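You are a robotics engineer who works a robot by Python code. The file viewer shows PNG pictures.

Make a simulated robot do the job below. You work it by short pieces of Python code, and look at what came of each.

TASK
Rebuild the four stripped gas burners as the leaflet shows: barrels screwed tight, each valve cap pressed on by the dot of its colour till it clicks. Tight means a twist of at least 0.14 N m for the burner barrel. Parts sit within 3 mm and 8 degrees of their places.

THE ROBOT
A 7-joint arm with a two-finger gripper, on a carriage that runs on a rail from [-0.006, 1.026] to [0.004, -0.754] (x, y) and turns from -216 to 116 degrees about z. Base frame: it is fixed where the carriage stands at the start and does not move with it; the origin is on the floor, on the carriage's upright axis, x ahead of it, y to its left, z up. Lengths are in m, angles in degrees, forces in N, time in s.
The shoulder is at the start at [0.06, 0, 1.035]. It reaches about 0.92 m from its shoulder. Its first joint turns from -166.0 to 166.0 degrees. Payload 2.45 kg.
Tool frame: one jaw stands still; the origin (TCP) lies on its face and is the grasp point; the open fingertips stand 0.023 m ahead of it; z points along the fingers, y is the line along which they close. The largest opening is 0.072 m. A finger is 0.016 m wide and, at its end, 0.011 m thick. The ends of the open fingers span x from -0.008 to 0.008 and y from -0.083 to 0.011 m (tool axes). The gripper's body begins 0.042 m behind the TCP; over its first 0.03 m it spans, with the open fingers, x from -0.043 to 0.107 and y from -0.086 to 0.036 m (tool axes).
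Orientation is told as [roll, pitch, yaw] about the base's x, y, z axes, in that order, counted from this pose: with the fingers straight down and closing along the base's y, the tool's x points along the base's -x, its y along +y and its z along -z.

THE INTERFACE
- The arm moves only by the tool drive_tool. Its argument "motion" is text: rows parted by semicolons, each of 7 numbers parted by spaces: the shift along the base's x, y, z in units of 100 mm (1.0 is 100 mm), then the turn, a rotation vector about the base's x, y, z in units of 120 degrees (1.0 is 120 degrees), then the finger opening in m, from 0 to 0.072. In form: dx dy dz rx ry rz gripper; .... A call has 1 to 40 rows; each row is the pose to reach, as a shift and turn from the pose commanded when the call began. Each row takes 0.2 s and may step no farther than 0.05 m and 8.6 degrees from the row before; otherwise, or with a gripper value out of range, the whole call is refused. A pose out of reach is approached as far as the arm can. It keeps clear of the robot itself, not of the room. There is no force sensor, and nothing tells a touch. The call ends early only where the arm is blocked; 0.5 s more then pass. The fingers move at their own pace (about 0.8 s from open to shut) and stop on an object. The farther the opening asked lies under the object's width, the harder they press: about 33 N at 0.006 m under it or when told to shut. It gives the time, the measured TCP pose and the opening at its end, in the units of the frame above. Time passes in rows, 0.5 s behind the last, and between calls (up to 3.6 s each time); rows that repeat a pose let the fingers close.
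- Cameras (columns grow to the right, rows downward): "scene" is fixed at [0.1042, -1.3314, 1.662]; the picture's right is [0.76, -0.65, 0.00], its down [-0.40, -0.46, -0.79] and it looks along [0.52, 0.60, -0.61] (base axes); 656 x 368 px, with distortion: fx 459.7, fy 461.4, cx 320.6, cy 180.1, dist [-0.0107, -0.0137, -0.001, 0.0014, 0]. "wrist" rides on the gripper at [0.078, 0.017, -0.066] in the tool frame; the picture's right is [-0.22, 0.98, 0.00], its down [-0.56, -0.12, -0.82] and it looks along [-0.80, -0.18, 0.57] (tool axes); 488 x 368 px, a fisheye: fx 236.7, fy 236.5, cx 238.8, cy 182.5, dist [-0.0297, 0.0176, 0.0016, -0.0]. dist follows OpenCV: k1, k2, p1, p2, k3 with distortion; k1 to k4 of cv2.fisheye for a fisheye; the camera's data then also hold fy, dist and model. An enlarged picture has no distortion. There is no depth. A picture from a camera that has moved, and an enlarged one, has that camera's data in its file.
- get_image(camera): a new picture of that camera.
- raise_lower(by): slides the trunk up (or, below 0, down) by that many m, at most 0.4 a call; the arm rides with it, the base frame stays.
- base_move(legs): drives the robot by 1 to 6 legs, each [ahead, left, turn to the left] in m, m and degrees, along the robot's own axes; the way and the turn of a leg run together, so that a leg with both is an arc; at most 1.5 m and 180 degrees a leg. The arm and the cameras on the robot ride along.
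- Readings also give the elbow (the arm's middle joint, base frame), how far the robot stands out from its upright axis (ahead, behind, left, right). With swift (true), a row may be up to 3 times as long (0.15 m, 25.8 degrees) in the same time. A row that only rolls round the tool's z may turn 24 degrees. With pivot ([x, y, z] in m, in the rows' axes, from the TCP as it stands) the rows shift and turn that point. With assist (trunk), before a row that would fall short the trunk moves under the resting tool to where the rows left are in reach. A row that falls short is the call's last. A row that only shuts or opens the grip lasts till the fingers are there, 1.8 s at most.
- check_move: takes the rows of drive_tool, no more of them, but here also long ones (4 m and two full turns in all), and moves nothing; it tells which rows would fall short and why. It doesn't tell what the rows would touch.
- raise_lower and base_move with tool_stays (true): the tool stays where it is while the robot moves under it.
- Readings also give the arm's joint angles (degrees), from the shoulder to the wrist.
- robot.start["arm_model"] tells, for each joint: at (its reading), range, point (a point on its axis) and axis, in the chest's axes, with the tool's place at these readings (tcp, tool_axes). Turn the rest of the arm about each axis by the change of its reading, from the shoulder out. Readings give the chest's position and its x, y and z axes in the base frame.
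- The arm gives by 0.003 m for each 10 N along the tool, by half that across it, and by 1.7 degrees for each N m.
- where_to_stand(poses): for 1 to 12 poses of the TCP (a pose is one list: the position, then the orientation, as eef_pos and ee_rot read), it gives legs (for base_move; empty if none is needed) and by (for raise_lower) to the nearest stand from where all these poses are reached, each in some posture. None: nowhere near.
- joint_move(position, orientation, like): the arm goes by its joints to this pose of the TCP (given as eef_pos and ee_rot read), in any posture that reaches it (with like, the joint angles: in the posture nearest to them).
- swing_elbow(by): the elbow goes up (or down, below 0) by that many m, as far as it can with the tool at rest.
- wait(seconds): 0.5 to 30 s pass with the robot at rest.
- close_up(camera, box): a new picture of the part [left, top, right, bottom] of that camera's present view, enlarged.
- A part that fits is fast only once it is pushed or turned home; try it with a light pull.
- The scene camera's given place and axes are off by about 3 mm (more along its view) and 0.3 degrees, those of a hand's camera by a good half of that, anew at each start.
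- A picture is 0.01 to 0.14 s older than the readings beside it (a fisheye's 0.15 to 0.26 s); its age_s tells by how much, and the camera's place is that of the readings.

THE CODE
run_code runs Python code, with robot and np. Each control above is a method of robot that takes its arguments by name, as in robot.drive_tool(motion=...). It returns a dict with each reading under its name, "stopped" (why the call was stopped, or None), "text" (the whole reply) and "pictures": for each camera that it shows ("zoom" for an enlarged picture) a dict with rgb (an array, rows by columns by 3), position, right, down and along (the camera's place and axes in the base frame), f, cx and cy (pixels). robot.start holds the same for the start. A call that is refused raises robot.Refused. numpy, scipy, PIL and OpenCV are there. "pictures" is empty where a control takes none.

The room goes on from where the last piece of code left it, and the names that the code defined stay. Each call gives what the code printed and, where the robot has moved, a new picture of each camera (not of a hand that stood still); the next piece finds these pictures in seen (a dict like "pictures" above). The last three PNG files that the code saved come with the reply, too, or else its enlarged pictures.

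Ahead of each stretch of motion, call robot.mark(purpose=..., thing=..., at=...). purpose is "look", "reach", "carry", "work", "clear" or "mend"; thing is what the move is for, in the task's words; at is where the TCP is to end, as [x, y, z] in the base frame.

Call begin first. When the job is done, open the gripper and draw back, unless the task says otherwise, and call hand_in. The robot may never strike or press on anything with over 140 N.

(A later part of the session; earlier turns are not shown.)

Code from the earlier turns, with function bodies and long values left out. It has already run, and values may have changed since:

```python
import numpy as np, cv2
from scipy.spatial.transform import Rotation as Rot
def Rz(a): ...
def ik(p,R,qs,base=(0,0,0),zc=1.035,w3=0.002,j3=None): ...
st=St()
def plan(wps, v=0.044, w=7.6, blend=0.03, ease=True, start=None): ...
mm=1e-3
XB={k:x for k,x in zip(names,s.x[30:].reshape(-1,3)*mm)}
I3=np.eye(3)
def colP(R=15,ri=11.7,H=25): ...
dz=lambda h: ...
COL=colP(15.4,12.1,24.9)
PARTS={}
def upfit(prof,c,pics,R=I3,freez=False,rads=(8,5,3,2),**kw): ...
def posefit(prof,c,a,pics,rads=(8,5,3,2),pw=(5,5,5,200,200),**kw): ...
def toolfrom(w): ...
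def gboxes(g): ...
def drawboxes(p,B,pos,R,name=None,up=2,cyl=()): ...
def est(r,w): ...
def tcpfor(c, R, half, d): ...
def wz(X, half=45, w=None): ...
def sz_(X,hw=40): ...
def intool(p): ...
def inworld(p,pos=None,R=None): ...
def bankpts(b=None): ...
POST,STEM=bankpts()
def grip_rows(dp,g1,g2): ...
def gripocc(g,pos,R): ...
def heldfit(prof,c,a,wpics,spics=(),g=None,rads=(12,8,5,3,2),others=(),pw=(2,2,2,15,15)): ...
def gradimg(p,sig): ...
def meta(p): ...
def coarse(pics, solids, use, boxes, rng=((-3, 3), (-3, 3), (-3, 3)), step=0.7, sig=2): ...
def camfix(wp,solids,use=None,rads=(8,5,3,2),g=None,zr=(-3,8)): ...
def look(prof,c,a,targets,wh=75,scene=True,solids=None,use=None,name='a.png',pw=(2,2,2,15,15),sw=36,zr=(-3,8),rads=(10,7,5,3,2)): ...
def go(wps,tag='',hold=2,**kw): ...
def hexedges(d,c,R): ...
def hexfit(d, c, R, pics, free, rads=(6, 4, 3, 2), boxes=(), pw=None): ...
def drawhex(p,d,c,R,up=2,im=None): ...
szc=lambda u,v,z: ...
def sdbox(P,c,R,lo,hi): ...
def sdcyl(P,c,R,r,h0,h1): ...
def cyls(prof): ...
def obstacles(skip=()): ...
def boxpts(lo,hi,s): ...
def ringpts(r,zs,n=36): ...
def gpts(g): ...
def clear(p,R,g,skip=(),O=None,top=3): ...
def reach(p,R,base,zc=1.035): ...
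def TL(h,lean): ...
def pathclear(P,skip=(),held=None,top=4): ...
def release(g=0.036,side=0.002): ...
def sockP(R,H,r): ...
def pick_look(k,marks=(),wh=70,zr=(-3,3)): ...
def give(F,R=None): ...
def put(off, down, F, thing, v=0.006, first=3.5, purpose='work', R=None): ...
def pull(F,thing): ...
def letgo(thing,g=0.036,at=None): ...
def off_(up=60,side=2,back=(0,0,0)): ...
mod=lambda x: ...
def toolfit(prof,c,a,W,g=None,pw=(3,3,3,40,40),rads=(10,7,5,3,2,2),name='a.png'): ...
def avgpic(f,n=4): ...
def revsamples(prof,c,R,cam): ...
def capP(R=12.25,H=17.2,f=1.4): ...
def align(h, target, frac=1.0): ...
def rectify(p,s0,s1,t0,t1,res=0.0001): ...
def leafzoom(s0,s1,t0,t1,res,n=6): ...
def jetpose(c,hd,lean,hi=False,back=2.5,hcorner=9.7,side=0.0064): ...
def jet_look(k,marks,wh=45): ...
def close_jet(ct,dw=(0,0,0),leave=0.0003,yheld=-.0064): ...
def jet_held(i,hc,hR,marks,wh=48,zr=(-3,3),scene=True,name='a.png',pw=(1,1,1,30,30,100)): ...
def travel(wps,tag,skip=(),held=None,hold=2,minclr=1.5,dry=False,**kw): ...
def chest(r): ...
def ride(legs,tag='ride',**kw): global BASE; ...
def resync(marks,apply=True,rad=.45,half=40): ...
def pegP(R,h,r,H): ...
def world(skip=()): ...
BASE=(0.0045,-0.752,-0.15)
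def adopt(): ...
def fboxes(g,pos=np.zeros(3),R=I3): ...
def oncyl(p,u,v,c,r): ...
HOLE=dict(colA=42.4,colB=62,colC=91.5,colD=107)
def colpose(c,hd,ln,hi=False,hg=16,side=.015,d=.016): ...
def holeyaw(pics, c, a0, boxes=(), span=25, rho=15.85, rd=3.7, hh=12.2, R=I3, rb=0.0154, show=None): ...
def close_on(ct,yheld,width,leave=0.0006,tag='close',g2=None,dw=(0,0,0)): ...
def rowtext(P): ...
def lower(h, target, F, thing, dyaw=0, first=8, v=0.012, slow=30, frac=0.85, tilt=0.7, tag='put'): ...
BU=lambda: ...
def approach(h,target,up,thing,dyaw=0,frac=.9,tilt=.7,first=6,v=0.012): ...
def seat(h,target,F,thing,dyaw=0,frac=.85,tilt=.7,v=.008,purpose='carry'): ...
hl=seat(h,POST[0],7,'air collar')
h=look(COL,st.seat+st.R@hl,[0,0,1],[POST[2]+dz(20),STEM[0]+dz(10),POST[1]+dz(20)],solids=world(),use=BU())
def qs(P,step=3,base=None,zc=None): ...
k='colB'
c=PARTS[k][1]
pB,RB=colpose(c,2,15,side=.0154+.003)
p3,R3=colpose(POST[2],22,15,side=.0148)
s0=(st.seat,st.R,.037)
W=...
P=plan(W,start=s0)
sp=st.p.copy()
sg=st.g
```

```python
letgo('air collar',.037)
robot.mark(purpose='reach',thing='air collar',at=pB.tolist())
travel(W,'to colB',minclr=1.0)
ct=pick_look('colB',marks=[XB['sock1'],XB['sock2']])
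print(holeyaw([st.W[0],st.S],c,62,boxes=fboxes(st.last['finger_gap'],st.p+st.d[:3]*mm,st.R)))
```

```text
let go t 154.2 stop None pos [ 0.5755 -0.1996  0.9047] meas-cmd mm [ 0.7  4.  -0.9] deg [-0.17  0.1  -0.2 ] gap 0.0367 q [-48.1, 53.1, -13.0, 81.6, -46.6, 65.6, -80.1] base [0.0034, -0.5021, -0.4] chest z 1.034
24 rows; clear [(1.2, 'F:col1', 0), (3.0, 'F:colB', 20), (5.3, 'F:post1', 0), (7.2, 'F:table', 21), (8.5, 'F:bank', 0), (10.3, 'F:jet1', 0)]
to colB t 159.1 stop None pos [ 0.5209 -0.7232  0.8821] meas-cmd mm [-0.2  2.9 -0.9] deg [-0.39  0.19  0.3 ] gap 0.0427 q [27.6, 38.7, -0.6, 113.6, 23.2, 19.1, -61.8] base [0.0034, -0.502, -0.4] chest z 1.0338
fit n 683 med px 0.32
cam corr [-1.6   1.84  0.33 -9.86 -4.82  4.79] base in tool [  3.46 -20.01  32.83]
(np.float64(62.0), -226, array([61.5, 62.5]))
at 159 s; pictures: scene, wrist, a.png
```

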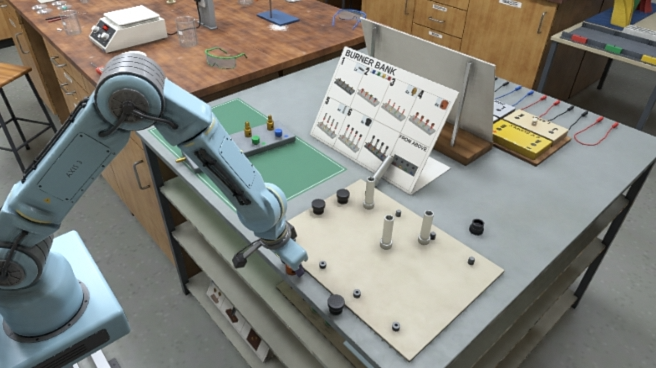

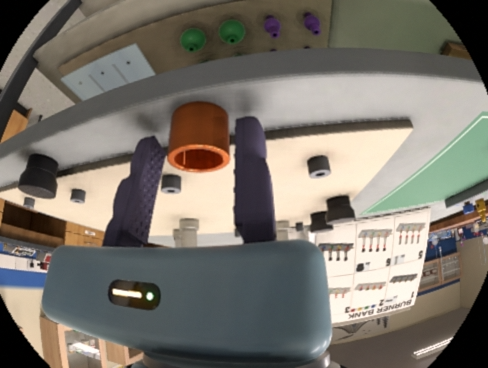

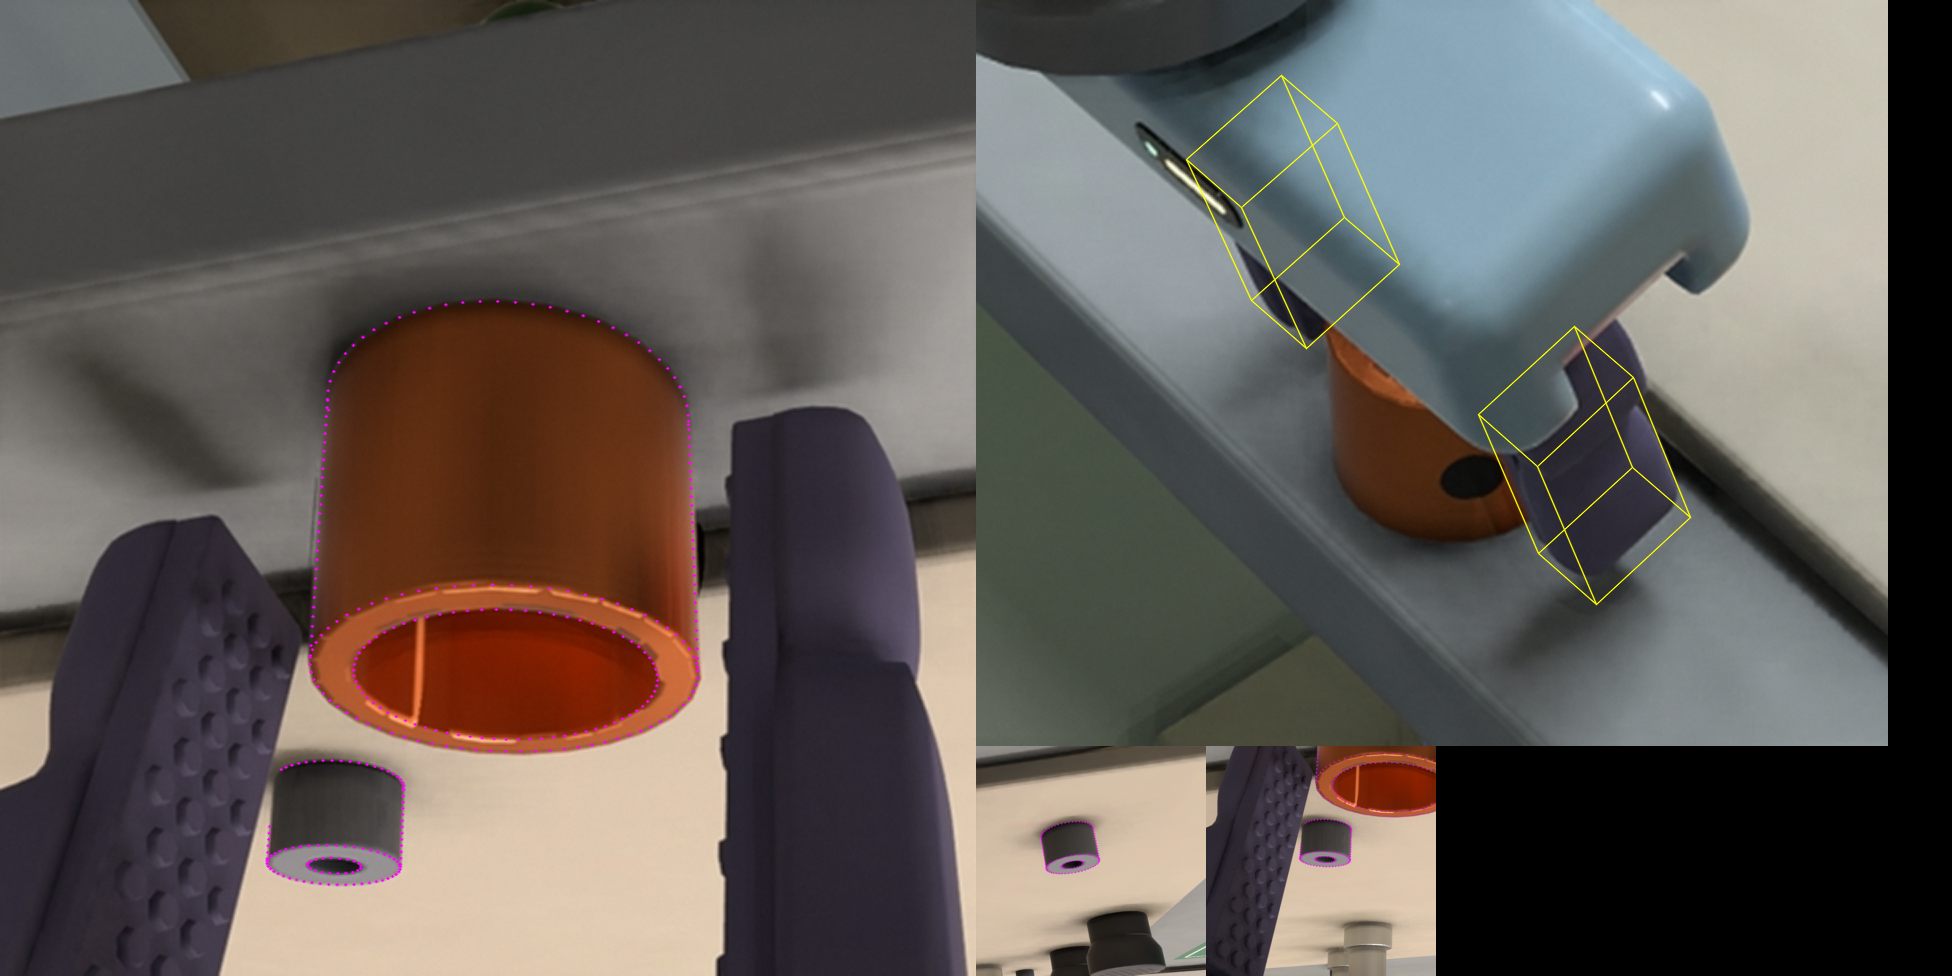

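```python
adopt()
robot.mark(purpose='reach',thing='air collar',at=st.p.tolist())
hc=close_on(ct,-.0150,.0308);print(hc, st.last['finger_gap'])
assert .027<st.last['finger_gap']<.032
del PARTS['colB'];hR=st.R.T@I3
Rp=Rz(81.87-62)@st.R;ph=POST[2]+dz(58)-Rp@hc
W=[(st.p+dz(10),None,None,0.015),(st.p+dz(60)+np.array([.01,.03,0]),None,None),(ph+np.array([-.02,-.05,.008]),Rp,None),(ph,None,None,.025)]
robot.mark(purpose='carry',thing='air collar',at=ph.tolist())
travel(W,'carry',held=(COL,hc,hR,0.030),hold=3)
h=look(COL,st.p+st.R@hc,[0,0,1],[POST[2]+dz(20),STEM[2]+dz(10),POST[3]+dz(20),STEM[3]+dz(10)],solids=world(),use=BU())
print((h[1]-POST[2])*1000)
print(holeyaw([st.W[0],st.S],h[1],82,R=I3,boxes=fboxes(st.last['finger_gap'],st.p+st.d[:3]*mm,st.R)))
```

```text
close t 160.3 stop None pos [ 0.5212 -0.7271  0.8828] meas-cmd mm [ 1.6  1.5 -0.5] deg [-0.39  0.09 -0.2 ] gap 0.0292 q [27.8, 38.7, -0.9, 113.3, 23.1, 19.4, -61.7] base [0.0034, -0.502, -0.4] chest z 1.0338
[ 0.0034561  -0.015       0.03283383] 0.0292
20 rows; clear [(1.5, 'H:table', 0), (6.3, 'H:board', 0), (8.5, 'H:jet3', 15), (9.8, 'F:table', 0), (14.1, 'F:board', 0), (18.4, 'F:jet3', 16)]
carry t 165.1 stop None pos [ 0.7442 -0.2149  0.9643] meas-cmd mm [ 3.5 -1.4 -2.4] deg [-0.25  0.11 -0.32] gap 0.0288 q [-29.1, 61.2, -16.1, 47.0, -2.9, 68.8, -24.7] base [0.0034, -0.502, -0.4] chest z 1.0338
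fit n 839 med px 0.28
fit n 307 med px 0.4
cam corr [ 2.   -1.49 -0.94 -1.85 -3.57 -1.83] in tool [  1.97 -15.43  33.06] axis [0.    0.005 1.   ]
[ 3.5425817  -1.33188903 57.22758503]
(np.float64(84.0), -26, array([84., 84.]))
at 165 s; pictures: scene, wrist, a.png
```

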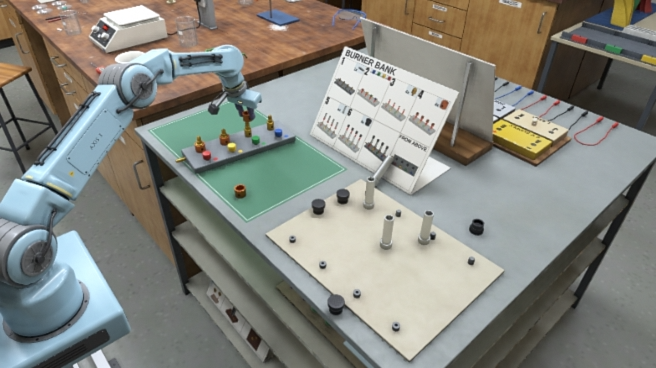

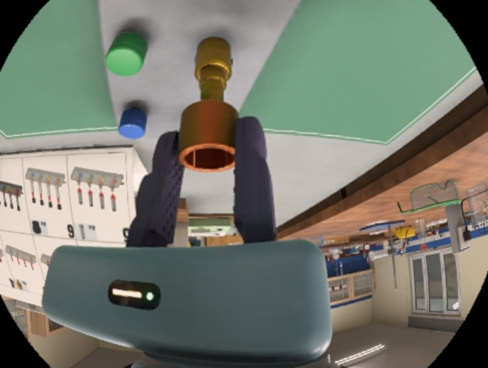

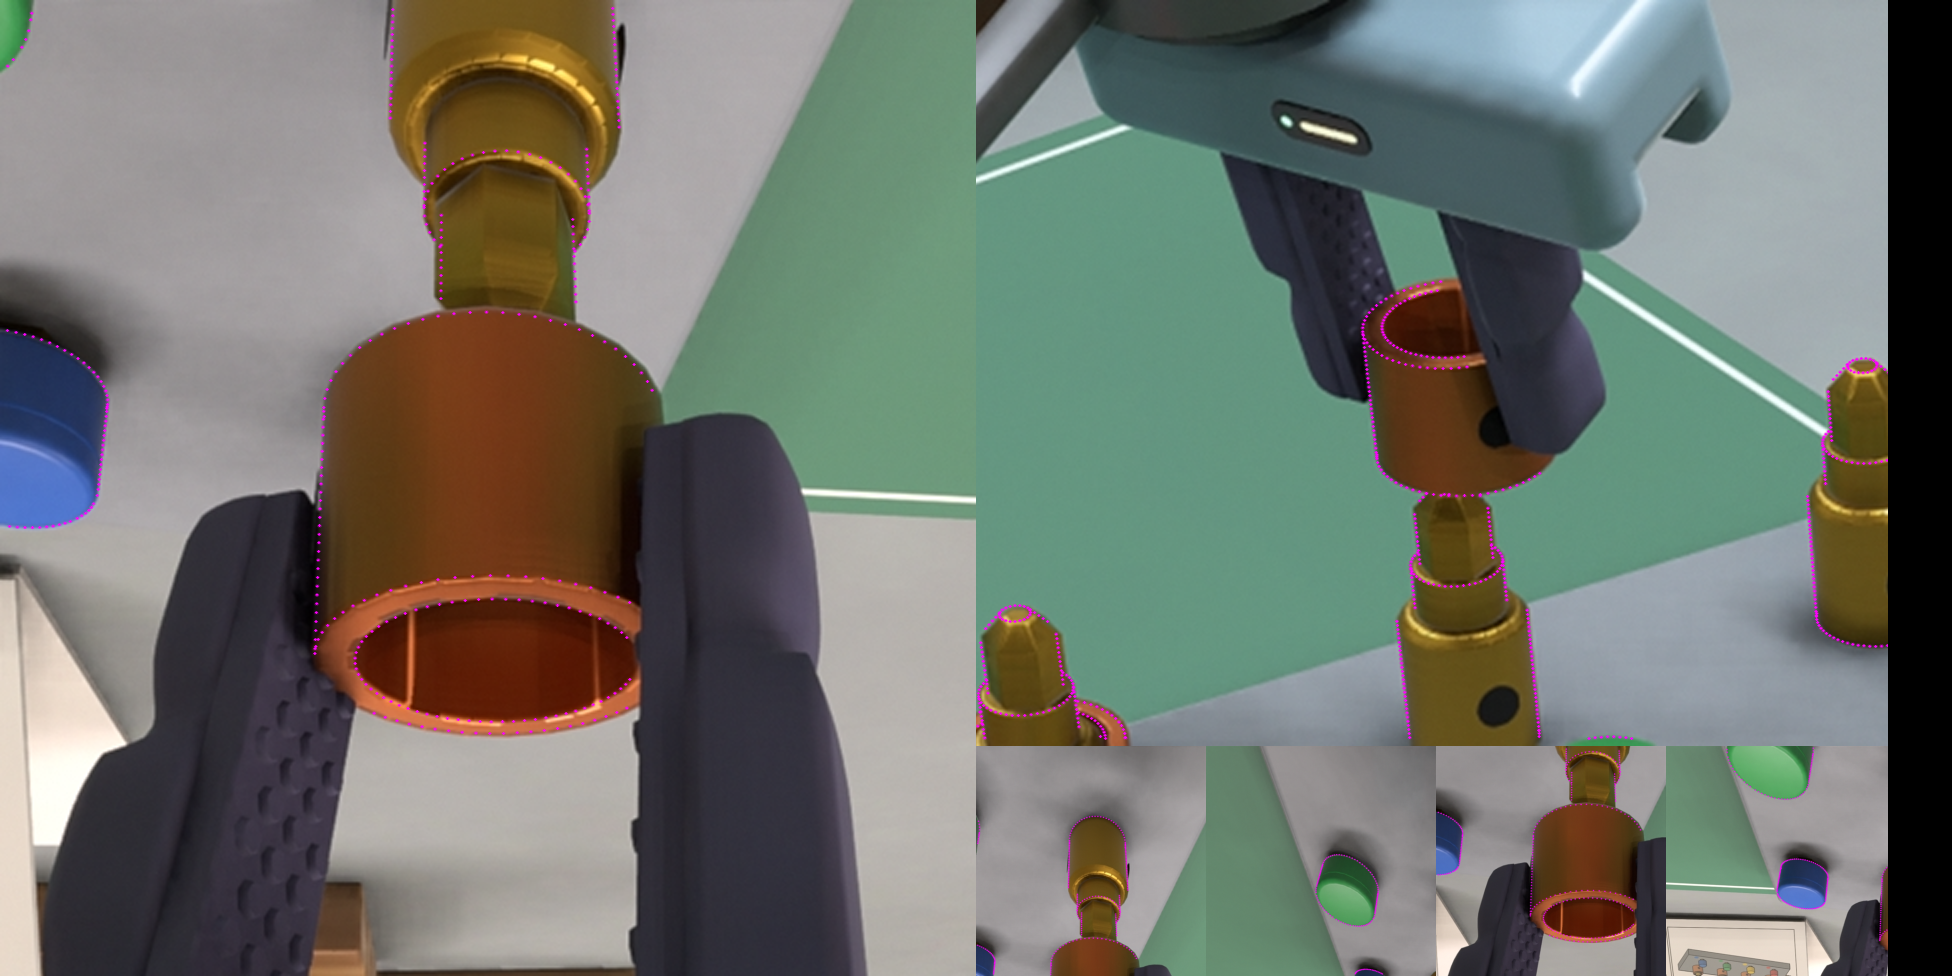

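```python
hl=approach(h,POST[2],31,'air collar',dyaw=-1.0)
h=look(COL,st.p+st.R@hl,[0,0,1],[POST[2]+dz(10),STEM[2]+dz(10),STEM[3]+dz(10)],solids=world(),use=BU())
print((h[1]-POST[2])*1000)
print(holeyaw([st.W[0],st.S],h[1],82,R=I3,boxes=fboxes(st.last['finger_gap'],st.p+st.d[:3]*mm,st.R)))
```

```text
approach t 166.6 stop None pos [ 0.7394 -0.213   0.9383] meas-cmd mm [-0.3  0.7 -1.3] deg [-0.4   0.04  0.28] gap 0.0288 q [-29.6, 61.7, -15.7, 50.3, -1.4, 64.1, -22.9] base [0.0034, -0.502, -0.4] chest z 1.0338
fit n 610 med px 0.27
fit n 301 med px 0.51
cam corr [ 0.67 -1.63  1.46 -2.97 -2.39  6.26] in tool [  3.22 -13.88  32.17] axis [ 0.013 -0.002  1.   ]
[-0.86831172 -0.82738692 33.00033153]
(np.float64(81.0), -140, array([ 80.5, 102. ]))
at 167 s; pictures: scene, wrist, a.png
```

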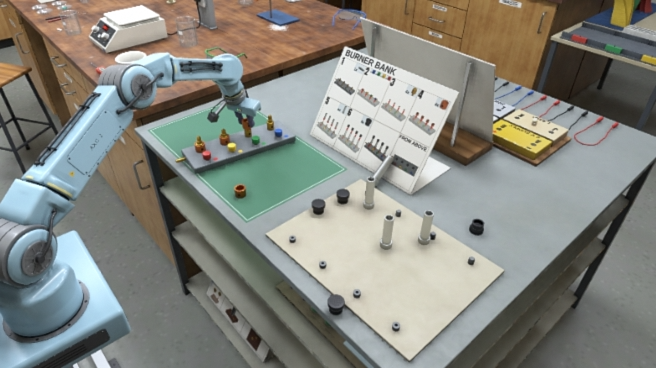

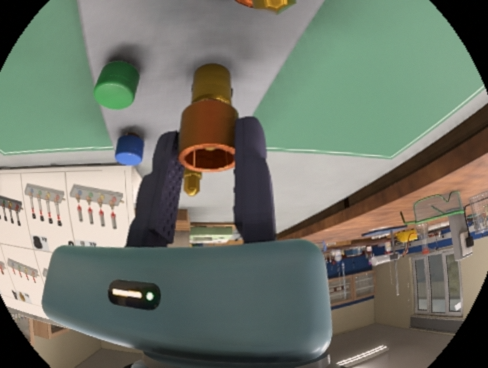

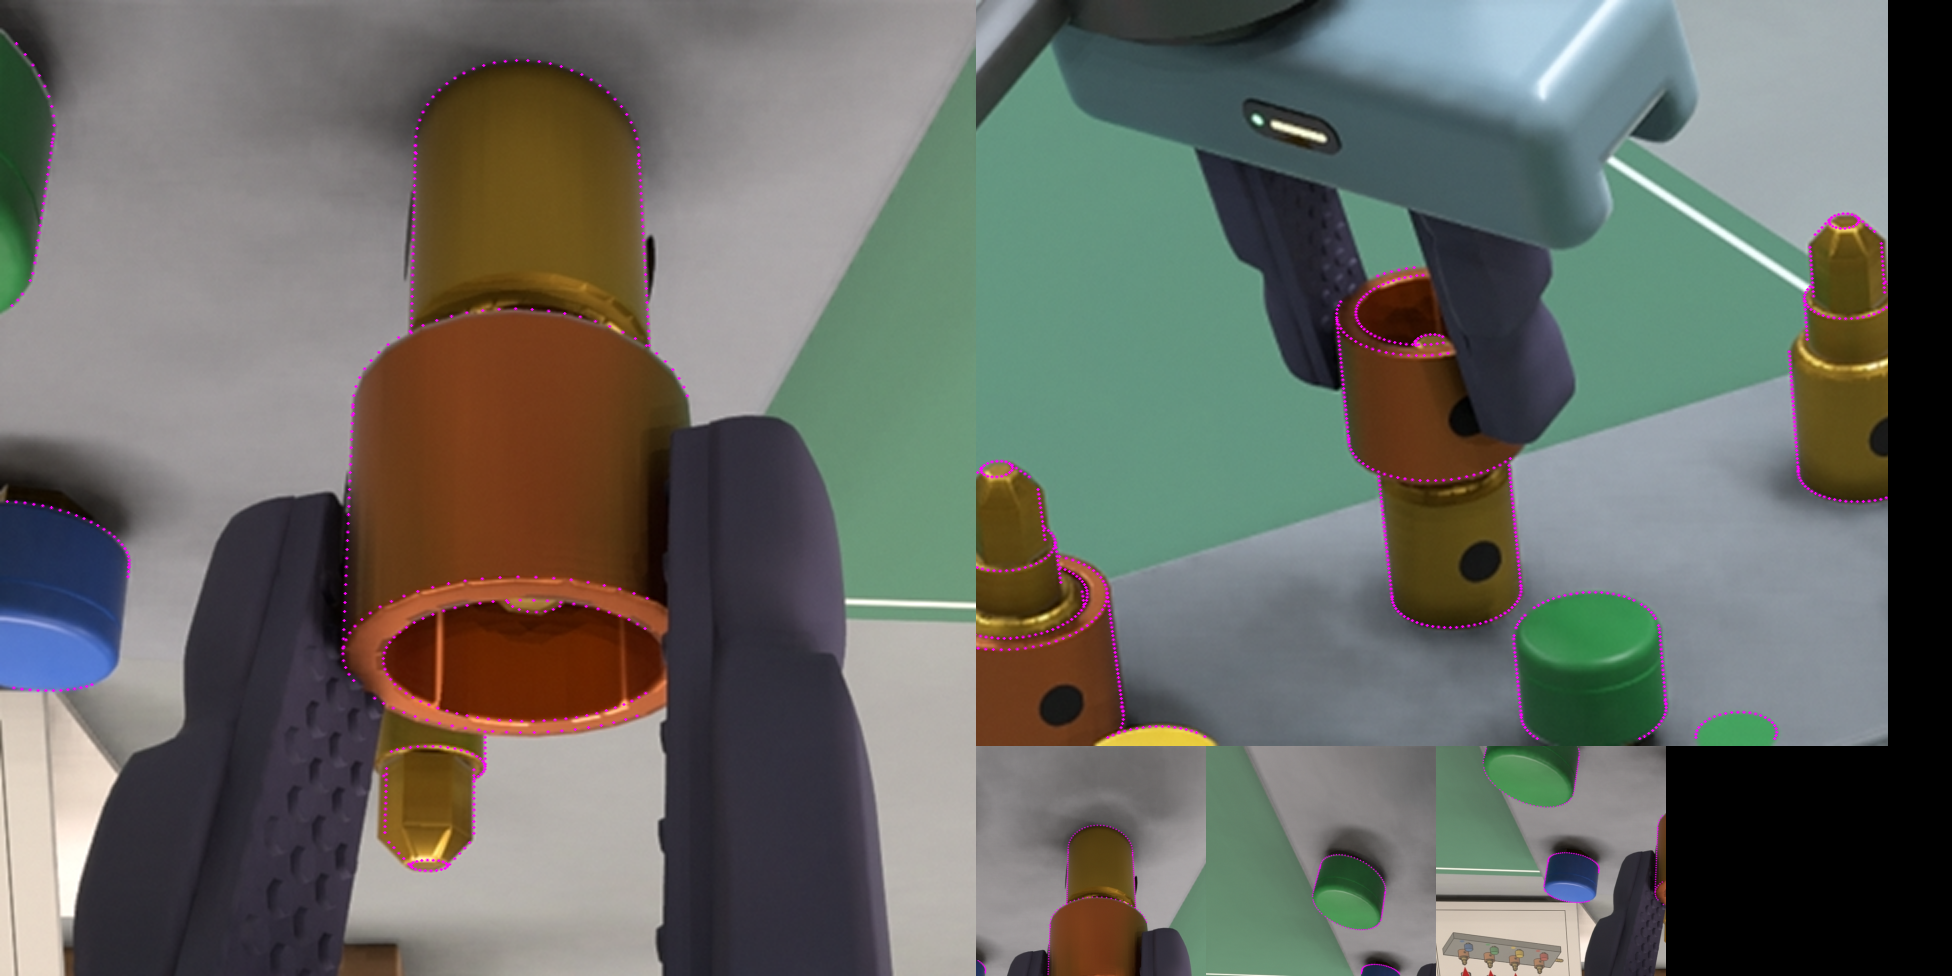

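```python
hl=seat(h,POST[2],7,'air collar',dyaw=0.3,frac=.8,tilt=.5)
h=look(COL,st.seat+st.R@hl,[0,0,1],[POST[3]+dz(20),STEM[2]+dz(10),STEM[3]+dz(10)],solids=world(),use=BU())
print((h[1]-POST[2])*1000)
print(holeyaw([st.W[0],st.S],h[1],82,R=I3,span=12,boxes=fboxes(st.last['finger_gap'],st.p+st.d[:3]*mm,st.R)))
```

```text
seat t 168.5 stop None pos [ 0.7412 -0.2123  0.9066] meas-cmd mm [0.2 2.3 0.7] deg [-0.38 -0.04 -0.08] gap 0.0288 q [-29.5, 63.7, -14.9, 52.0, 0.1, 59.1, -21.6] base [0.0034, -0.502, -0.4] chest z 1.0338
fit n 526 med px 0.3
fit n 252 med px 0.37
cam corr [-0.62  1.06  2.11 -6.87 -2.    1.24] in tool [  2.83 -15.09  32.5 ] axis [-0.007  0.007  1.   ]
[ 0.3258975   0.03288709 -0.14204266]
(np.float64(83.0), -70, array([81.5, 83. ]))
at 169 s; pictures: scene, wrist, a.png
```

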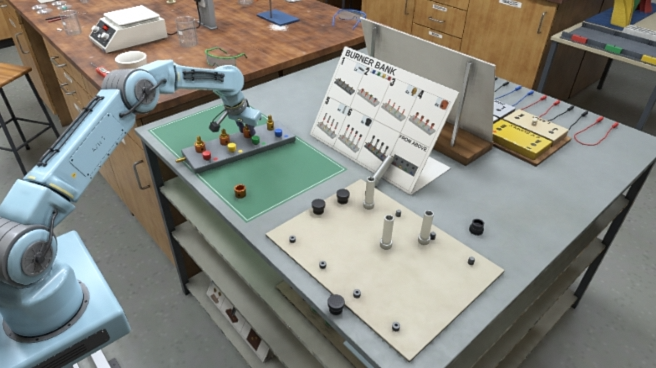

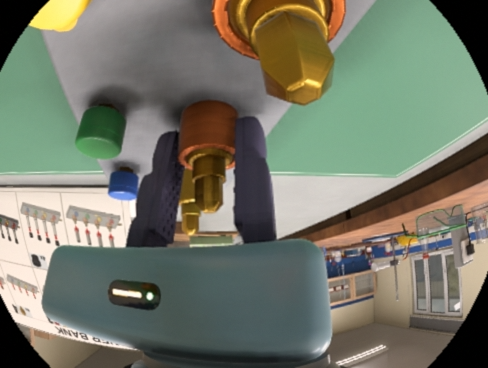

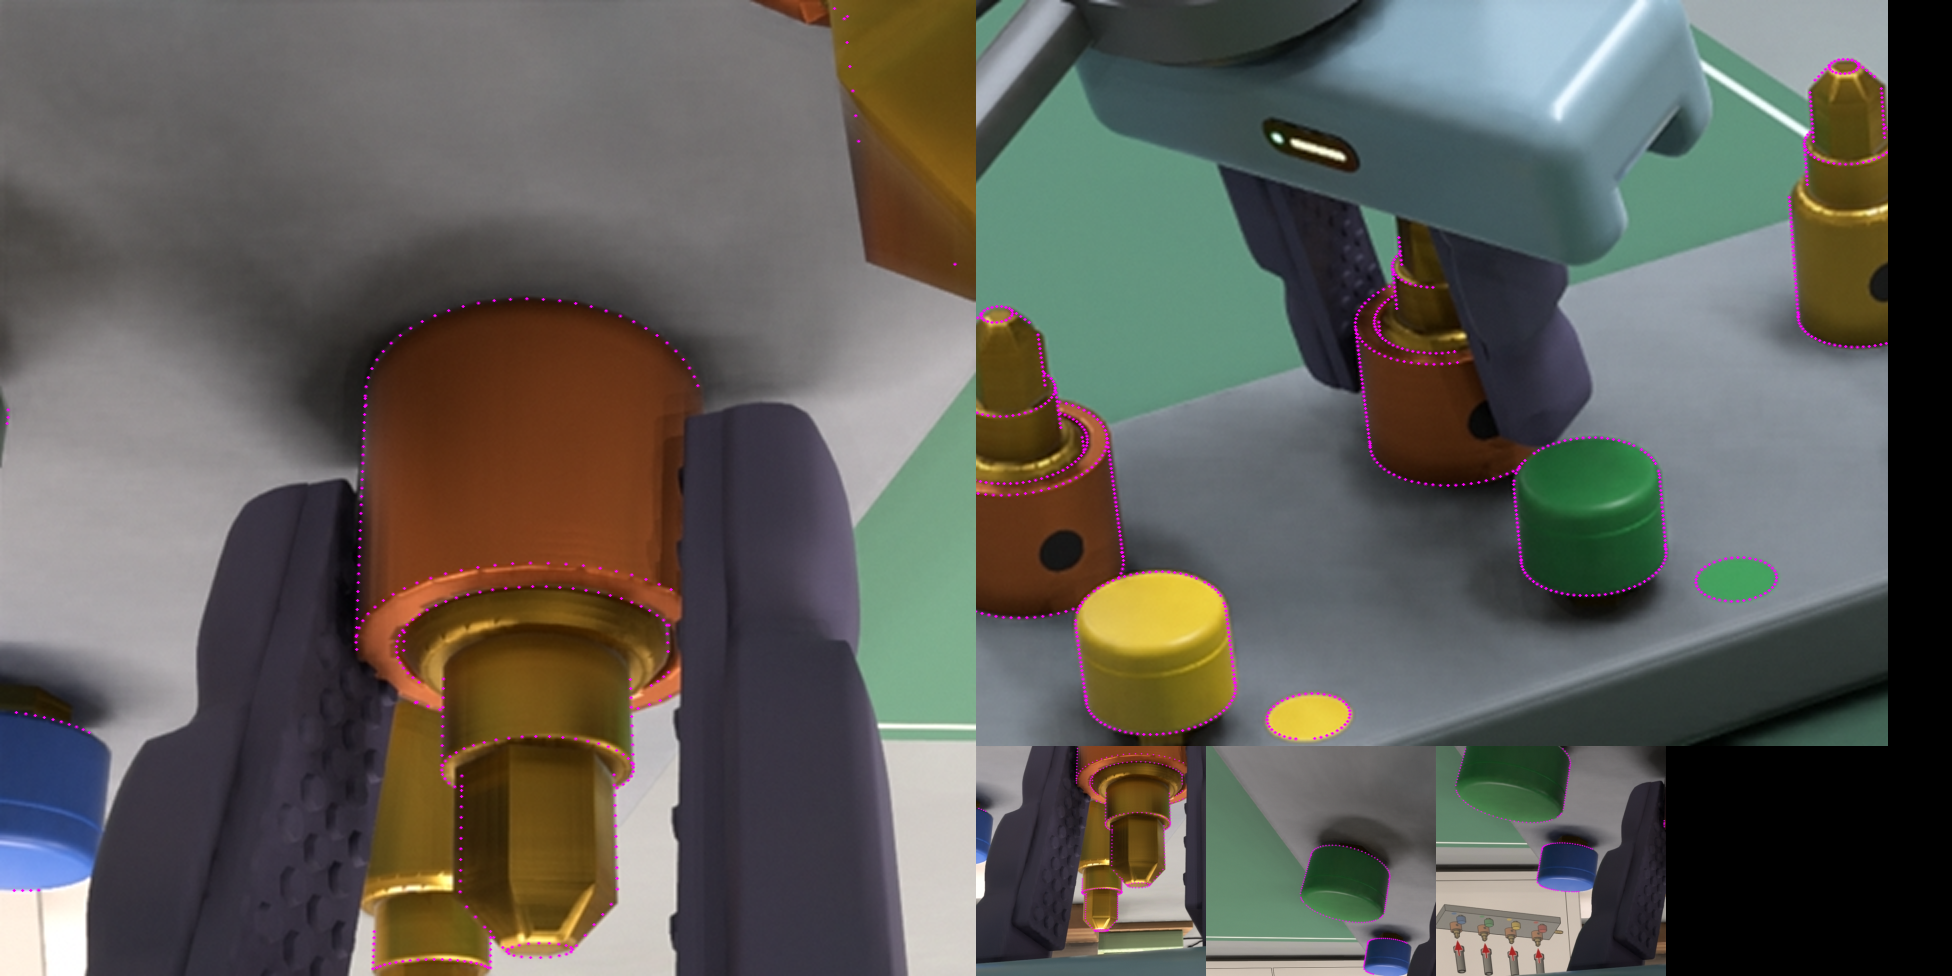

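```python
PARTS['col3']=(COL,POST[2].copy(),I3)
k='colA';c=PARTS[k][1]
q0_=np.array(st.last['joint angles'],float)
for ln in(26,28,30):
  for hd in(20,25,30,35):
    p4,R4=colpose(POST[3],hd,ln,side=.0148);pA,RA=colpose(c,hd-39.5,ln,side=.0184)
    qa,e=ik(pA,RA,q0_,base=BASE)
    print(ln,hd,reach(p4,R4,BASE),clear(p4,R4,.036,top=4,skip=('post4',)),clear(pA,RA,.043,top=2,skip=('colA',)),qa.round(0))
```

```text
26 20 0.7266 [(4.5, 'F:blue'), (6.2, 'F:bank'), (8.5, 'F:jet4'), (15.7, 'F:stem4')] [(6.3, 'F:table'), (42.0, 'B:table')] [-26.  41. -15. 115. -57.   7.  88.]
26 25 0.7257 [(6.1, 'F:blue'), (6.2, 'F:bank'), (8.5, 'F:jet4'), (17.4, 'F:stem4')] [(6.3, 'F:table'), (45.3, 'B:table')] [-25.  40. -15. 116. -64.   4.  91.]
26 30 0.7255 [(6.2, 'F:bank'), (8.5, 'F:blue'), (8.5, 'F:jet4'), (16.8, 'B:jet3')] [(6.3, 'F:table'), (48.3, 'B:table')] [-24.  40. -15. 117.  70.  -1. -46.]
26 35 0.7261 [(6.2, 'F:bank'), (8.5, 'F:jet4'), (11.5, 'F:blue'), (13.5, 'B:jet3')] [(6.3, 'F:table'), (50.9, 'B:table')] [-24.  40. -15. 118. -43.  -3.  63.]
28 20 0.7203 [(3.9, 'F:blue'), (6.1, 'F:bank'), (8.5, 'F:jet4'), (14.4, 'B:col2')] [(6.2, 'F:table'), (38.3, 'B:table')] [-26.  41. -15. 116. -84.   7. 115.]
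28 25 0.7194 [(5.5, 'F:blue'), (6.1, 'F:bank'), (8.5, 'F:jet4'), (16.9, 'F:stem4')] [(6.2, 'F:table'), (42.0, 'B:table')] [-25.  40. -15. 117.  74.  -5. -42.]
28 30 0.7193 [(6.1, 'F:bank'), (8.0, 'F:blue'), (8.5, 'F:jet4'), (14.7, 'B:jet3')] [(6.2, 'F:table'), (45.2, 'B:table')] [-25.  40. -15. 118.  29.  -4.  -3.]
28 35 0.7201 [(6.1, 'F:bank'), (8.5, 'F:jet4'), (11.0, 'F:blue'), (11.4, 'B:jet3')] [(6.2, 'F:table'), (48.0, 'B:table')] [-24.  40. -15. 119.  -9.  -6.  31.]
30 20 0.7142 [(3.3, 'F:blue'), (5.9, 'F:bank'), (8.5, 'F:jet4'), (12.9, 'B:col2')] [(6.0, 'F:table'), (34.8, 'B:table')] [-27.  41. -15. 117.  79.  -9. -40.]
30 25 0.7133 [(5.0, 'F:blue'), (5.9, 'F:bank'), (8.5, 'F:jet4'), (16.3, 'F:stem4')] [(6.0, 'F:table'), (38.7, 'B:table')] [-26.  40. -15. 119.  54.  -8. -21.]
30 30 0.7133 [(5.9, 'F:bank'), (7.5, 'F:blue'), (8.5, 'F:jet4'), (12.7, 'B:jet3')] [(6.0, 'F:table'), (42.1, 'B:table')] [-25.  40. -15. 120.  25.  -8.   3.]
30 35 0.7141 [(5.9, 'F:bank'), (8.5, 'F:jet4'), (9.3, 'B:jet3'), (10.2, 'F:blue')] [(6.0, 'F:table'), (45.0, 'B:table')] [-24.  40. -15. 120.   2.  -9.  22.]
at 169 s; pictures: none, as the robot has not moved
```

```python
hd,ln=32,28
pA,RA=colpose(c,hd-39.5,ln,side=.0154+.003)
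s0=(st.seat,st.R,.036)
W=[(st.seat+st.R[:,1]*2*mm+dz(5),None,None,0.015),(st.seat+st.R[:,1]*2*mm+dz(62),None,None),(pA+dz(80)+np.array([.01,.03,0]),RA,.043),(pA+dz(25),None,None),(pA,None,None,.015)]
P=plan(W,start=s0);qs(P,2)
def dryclear(P,s0,**k):
    a=(st.p,st.R,st.g);st.p,st.R,st.g=s0
    try: return pathclear(P,top=6,**k)
    finally: st.p,st.R,st.g=a
print(dryclear(P,s0))
print(robot.check_move(motion=rowtext(P))['text'])
```

```text
0 [ 0.74  -0.213  0.913] [-29.  63. -15.  52.   0.  60. -22.] 0.0 0.6908 0.036
2 [ 0.716 -0.241  0.969] [-30.  53. -15.  65.  -1.  54. -17.] 0.0 0.6592 0.0371
4 [ 0.659 -0.306  0.966] [-30.  41. -15.  91.  -0.  32.  -1.] 0.0 0.5705 0.0398
6 [ 0.602 -0.372  0.962] [-28.  33. -15. 110. -12.  15.  26.] 0.0 0.4865 0.0424
8 [ 0.579 -0.417  0.902] [-24.  37. -15. 119.  46.  -2. -24.] 0.0 0.4442 0.043
10 [ 0.579 -0.417  0.882] [-24.  40. -15. 119.  12.  -4.  12.] 0.0 0.4432 0.043
[(-0.7, 'F:col3', 0), (3.0, 'F:colA', 9), (3.4, 'F:post3', 0), (6.2, 'F:table', 10), (8.3, 'F:green', 0), (8.4, 'F:jet3', 0)]
every row is in reach
at 169 s; pictures: scene, wrist
```

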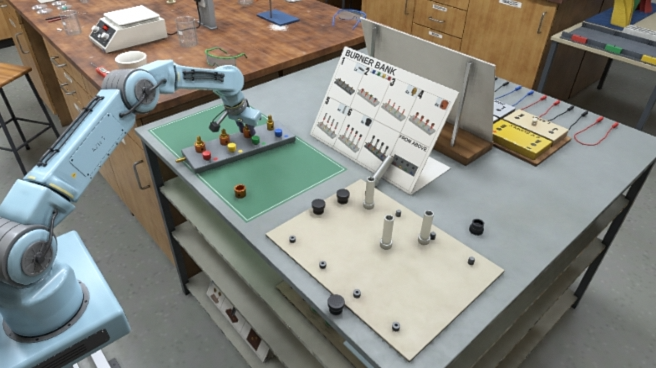

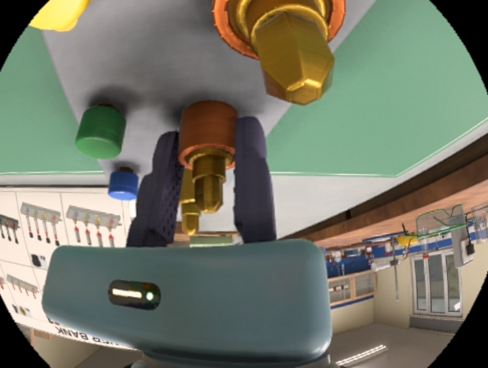

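```python
letgo('air collar',.036)
robot.mark(purpose='reach',thing='air collar',at=pA.tolist())
travel(W,'to colA',minclr=1.0,hold=3)
ct=pick_look('colA',marks=[PARTS['headA'][1]+dz(12),POST[3]+dz(20)])
print(holeyaw([st.W[0],st.S],c,42,span=15,boxes=fboxes(st.last['finger_gap'],st.p+st.d[:3]*mm,st.R)))
```

```text
let go t 169.2 stop None pos [ 0.7398 -0.2124  0.9061] meas-cmd mm [-1.   2.3 -1.9] deg [-0.38 -0.04 -0.08] gap 0.0359 q [-29.5, 63.5, -14.9, 52.4, 0.2, 58.8, -21.6] base [0.0034, -0.502, -0.4] chest z 1.0337
14 rows; clear [(-0.7, 'F:col3', 0), (3.0, 'F:colA', 9), (3.4, 'F:post3', 0), (6.2, 'F:table', 10), (8.3, 'F:green', 0), (8.4, 'F:jet3', 0)]
to colA t 172.2 stop None pos [ 0.5786 -0.4129  0.8803] meas-cmd mm [-0.7  4.1 -1.4] deg [-0.6   0.18 -0.33] gap 0.0429 q [-25.4, 39.8, -15.3, 118.7, 22.2, -4.1, 2.4] base [0.0034, -0.502, -0.4] chest z 1.0339
fit n 356 med px 0.3
cam corr [-0.46  3.65 -0.23 -8.74  2.09 -2.72] base in tool [  6.56 -21.21  30.66]
(np.float64(45.0), -336, array([43. , 46.5]))
at 172 s; pictures: scene, wrist, a.png
```

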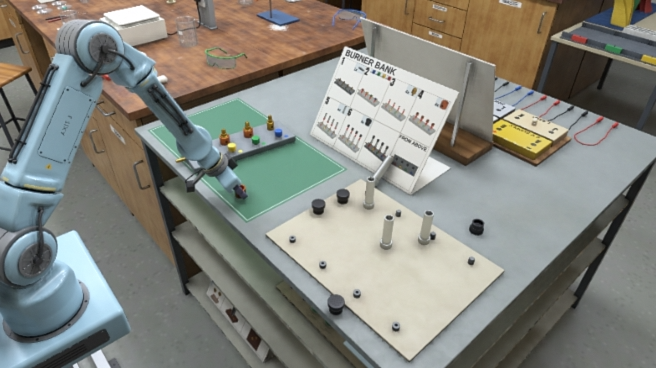

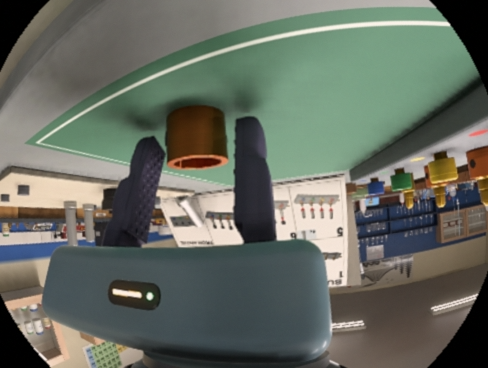

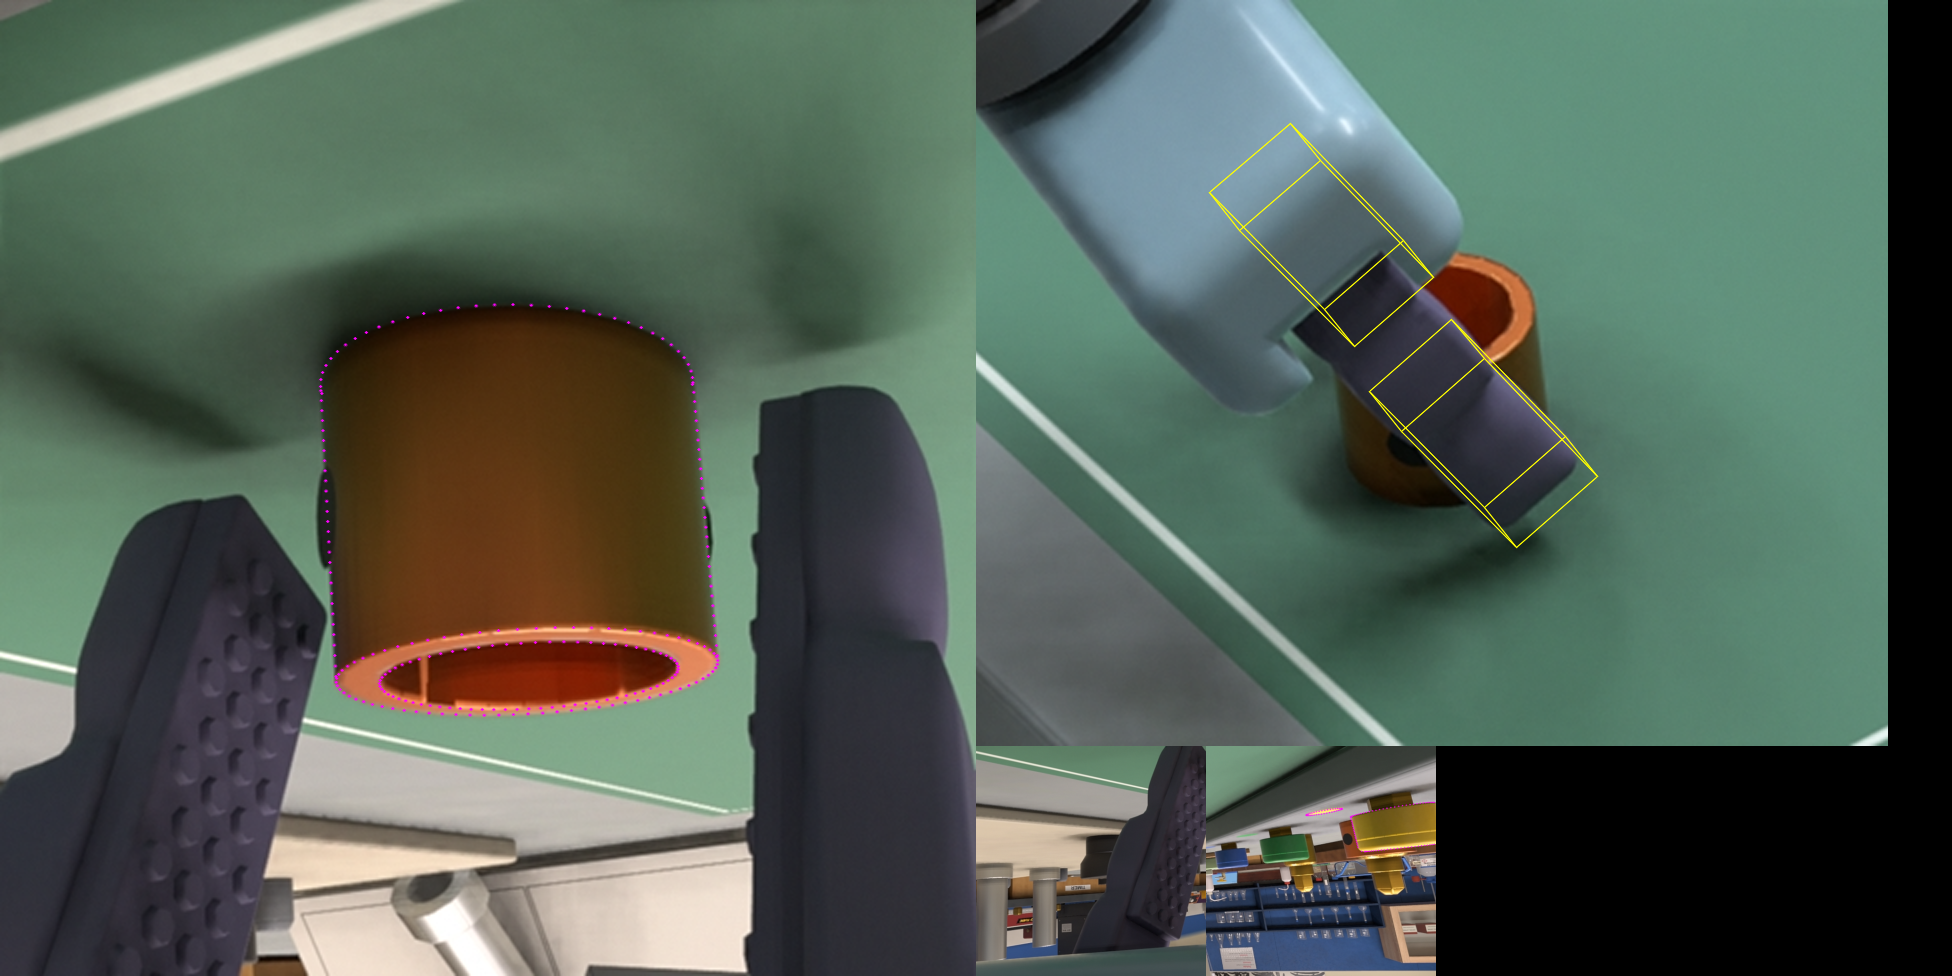

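```python
adopt()
robot.mark(purpose='reach',thing='air collar',at=st.p.tolist())
hc=close_on(ct,-.0150,.0308);print(hc, st.last['finger_gap'])
assert .027<st.last['finger_gap']<.032
del PARTS['colA'];hR=st.R.T@I3
Rp=Rz(81.87-43.5)@st.R;ph=POST[3]+dz(58)-Rp@hc;print(reach(ph,Rp,BASE))
W=[(st.p+dz(10),None,None,0.015),(st.p+dz(75)+np.array([.02,.015,0]),None,None),(ph+np.array([-.04,-.035,.010]),Rp,None),(ph,None,None,.025)]
robot.mark(purpose='carry',thing='air collar',at=ph.tolist())
travel(W,'carry',held=(COL,hc,hR,0.030),hold=3)
h=look(COL,st.p+st.R@hc,[0,0,1],[POST[3]+dz(20),STEM[2]+dz(10),POST[2]+dz(20),STEM[3]+dz(10)],solids=world(),use=BU())
print((h[1]-POST[3])*1000)
print(holeyaw([st.W[0],st.S],h[1],82,span=15,R=I3,boxes=fboxes(st.last['finger_gap'],st.p+st.d[:3]*mm,st.R)))
```

```text
close t 173.4 stop None pos [ 0.5792 -0.4185  0.8821] meas-cmd mm [1.1 0.4 0.6] deg [-0.6   0.18 -0.23] gap 0.0301 q [-24.1, 39.6, -14.6, 119.1, 21.7, -4.5, 2.2] base [0.0034, -0.502, -0.4] chest z 1.0339
[ 0.00655651 -0.015       0.03065819] 0.0301
0.7232
14 rows; clear [(2.2, 'H:table', 0), (8.3, 'F:table', 0), (8.7, 'H:jet4', 9), (16.3, 'F:jet4', 10), (23.3, 'H:post4', 10), (29.4, 'F:post4', 10)]
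carry t 176.3 stop None pos [ 0.8155 -0.2284  0.9626] meas-cmd mm [ 0.2 -0.  -1.7] deg [-0.3  -0.18  0.04] gap 0.0296 q [-20.2, 68.5, -4.7, 32.6, -4.1, 60.7, -33.5] base [0.0034, -0.502, -0.4] chest z 1.0339
fit n 508 med px 0.3
fit n 304 med px 0.25
cam corr [ 1.16 -2.67 -0.58 -2.38 -3.   -1.39] in tool [  6.37 -15.02  30.5 ] axis [-0.002 -0.005  1.   ]
[ 1.2515279  -2.64293411 57.64749726]
(np.float64(85.5), -456, array([83. , 89.5]))
at 176 s; pictures: scene, wrist, a.png
```

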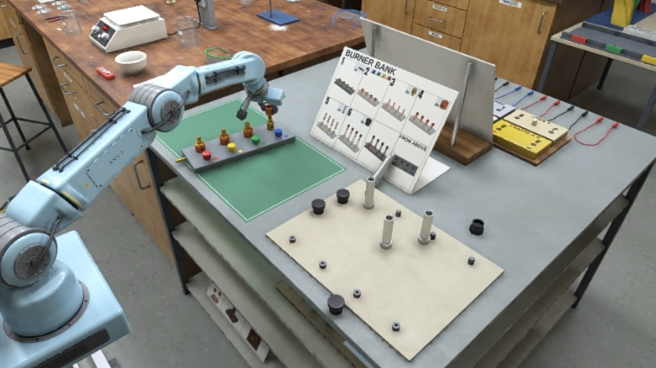

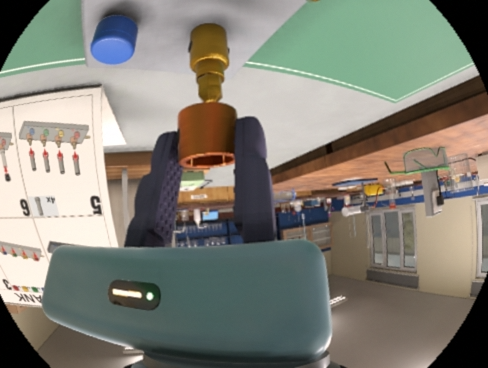

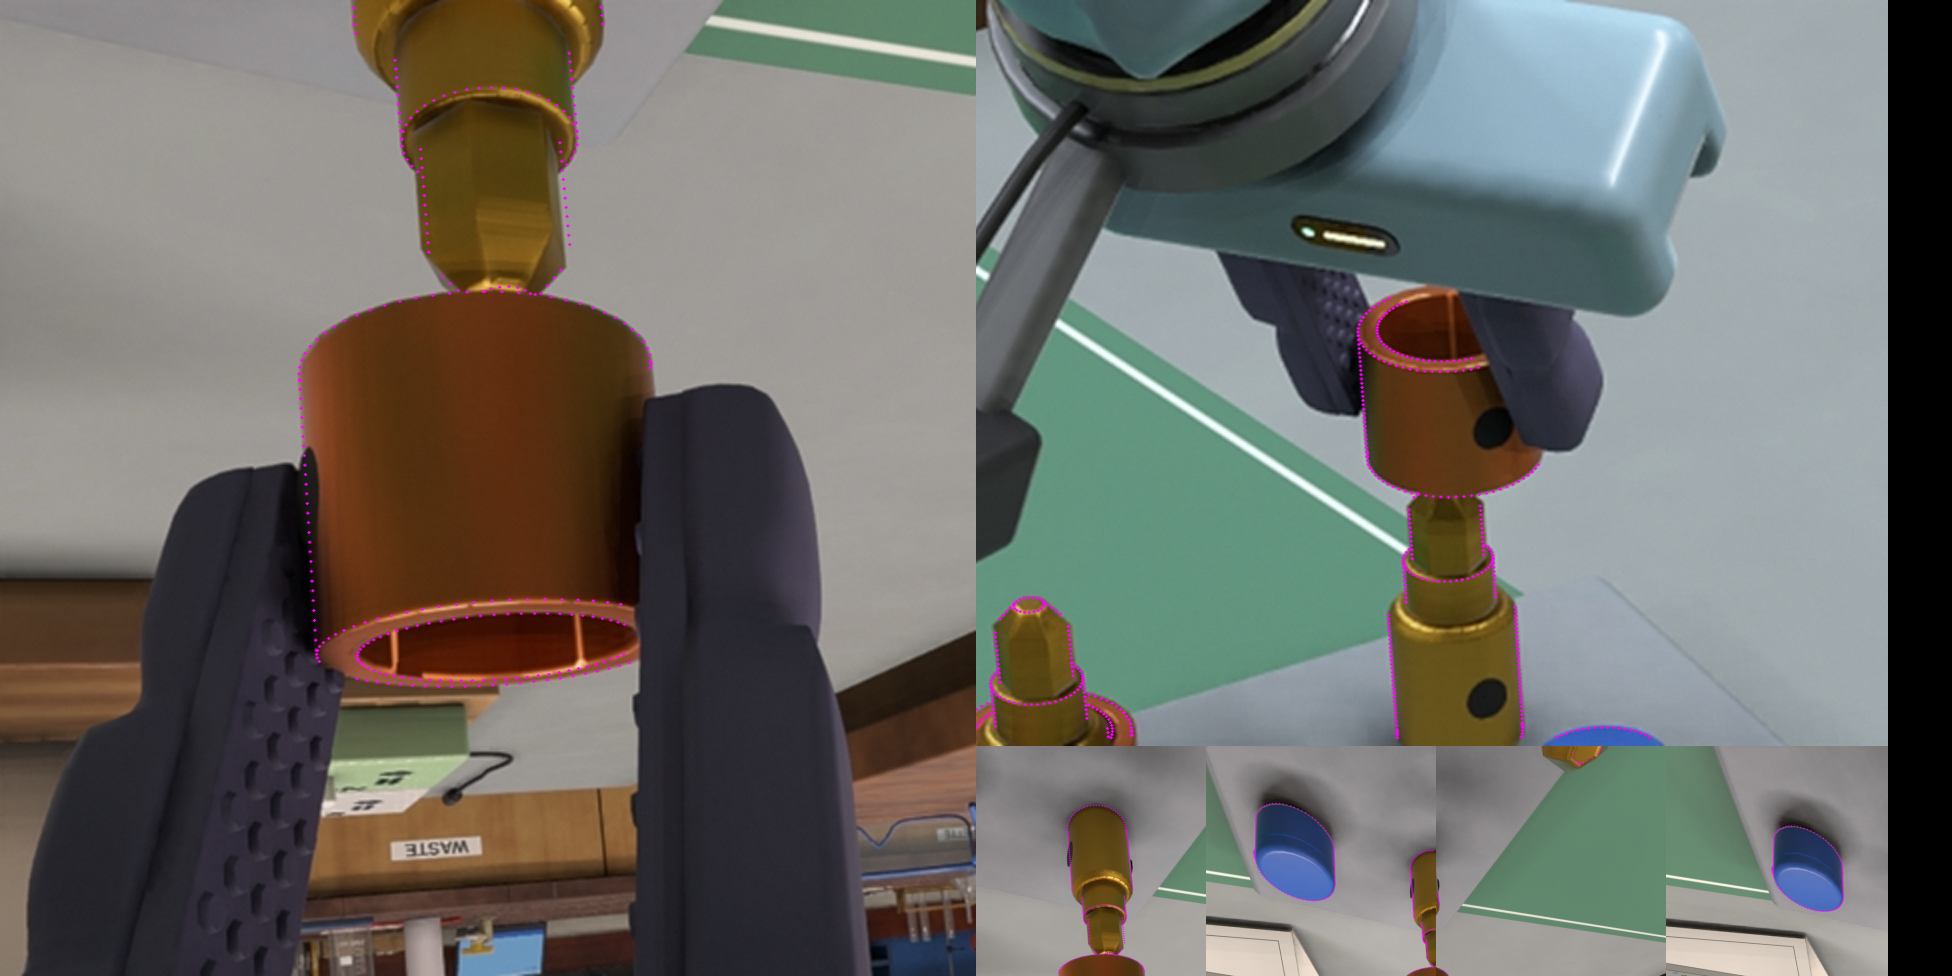

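```python
print(oncyl(st.S,(1494-976+200)/2,428/2,h[1],.0158),oncyl(st.S,(1487-976+200)/2,698/2,POST[3],.0117))
hl=approach(h,POST[3],30.5,'air collar',dyaw=-0.5,frac=.85)
h=look(COL,st.p+st.R@hl,[0,0,1],[POST[3]+dz(10),STEM[3]+dz(10)],solids=world(),use=BU())
print((h[1]-POST[3])*1000)
```

```text
(np.float64(-96.8), np.float64(12.2)) (np.float64(-96.4), np.float64(12.7))
approach t 177.8 stop None pos [ 0.8142 -0.2277  0.9364] meas-cmd mm [-1.3  0.9 -0.1] deg [-0.53  0.07  0.05] gap 0.0296 q [-20.5, 69.4, -4.6, 35.1, -3.3, 56.9, -31.9] base [0.0034, -0.502, -0.4] chest z 1.0339
fit n 295 med px 0.28
fit n 304 med px 0.4
cam corr [-1.18 -0.53  0.45  2.19 -0.81 -2.92] in tool [  6.65 -14.92  30.87] axis [0.019 0.003 1.   ]
[-1.11105409 -0.87779833 30.48628874]
at 178 s; pictures: scene, wrist, a.png
```

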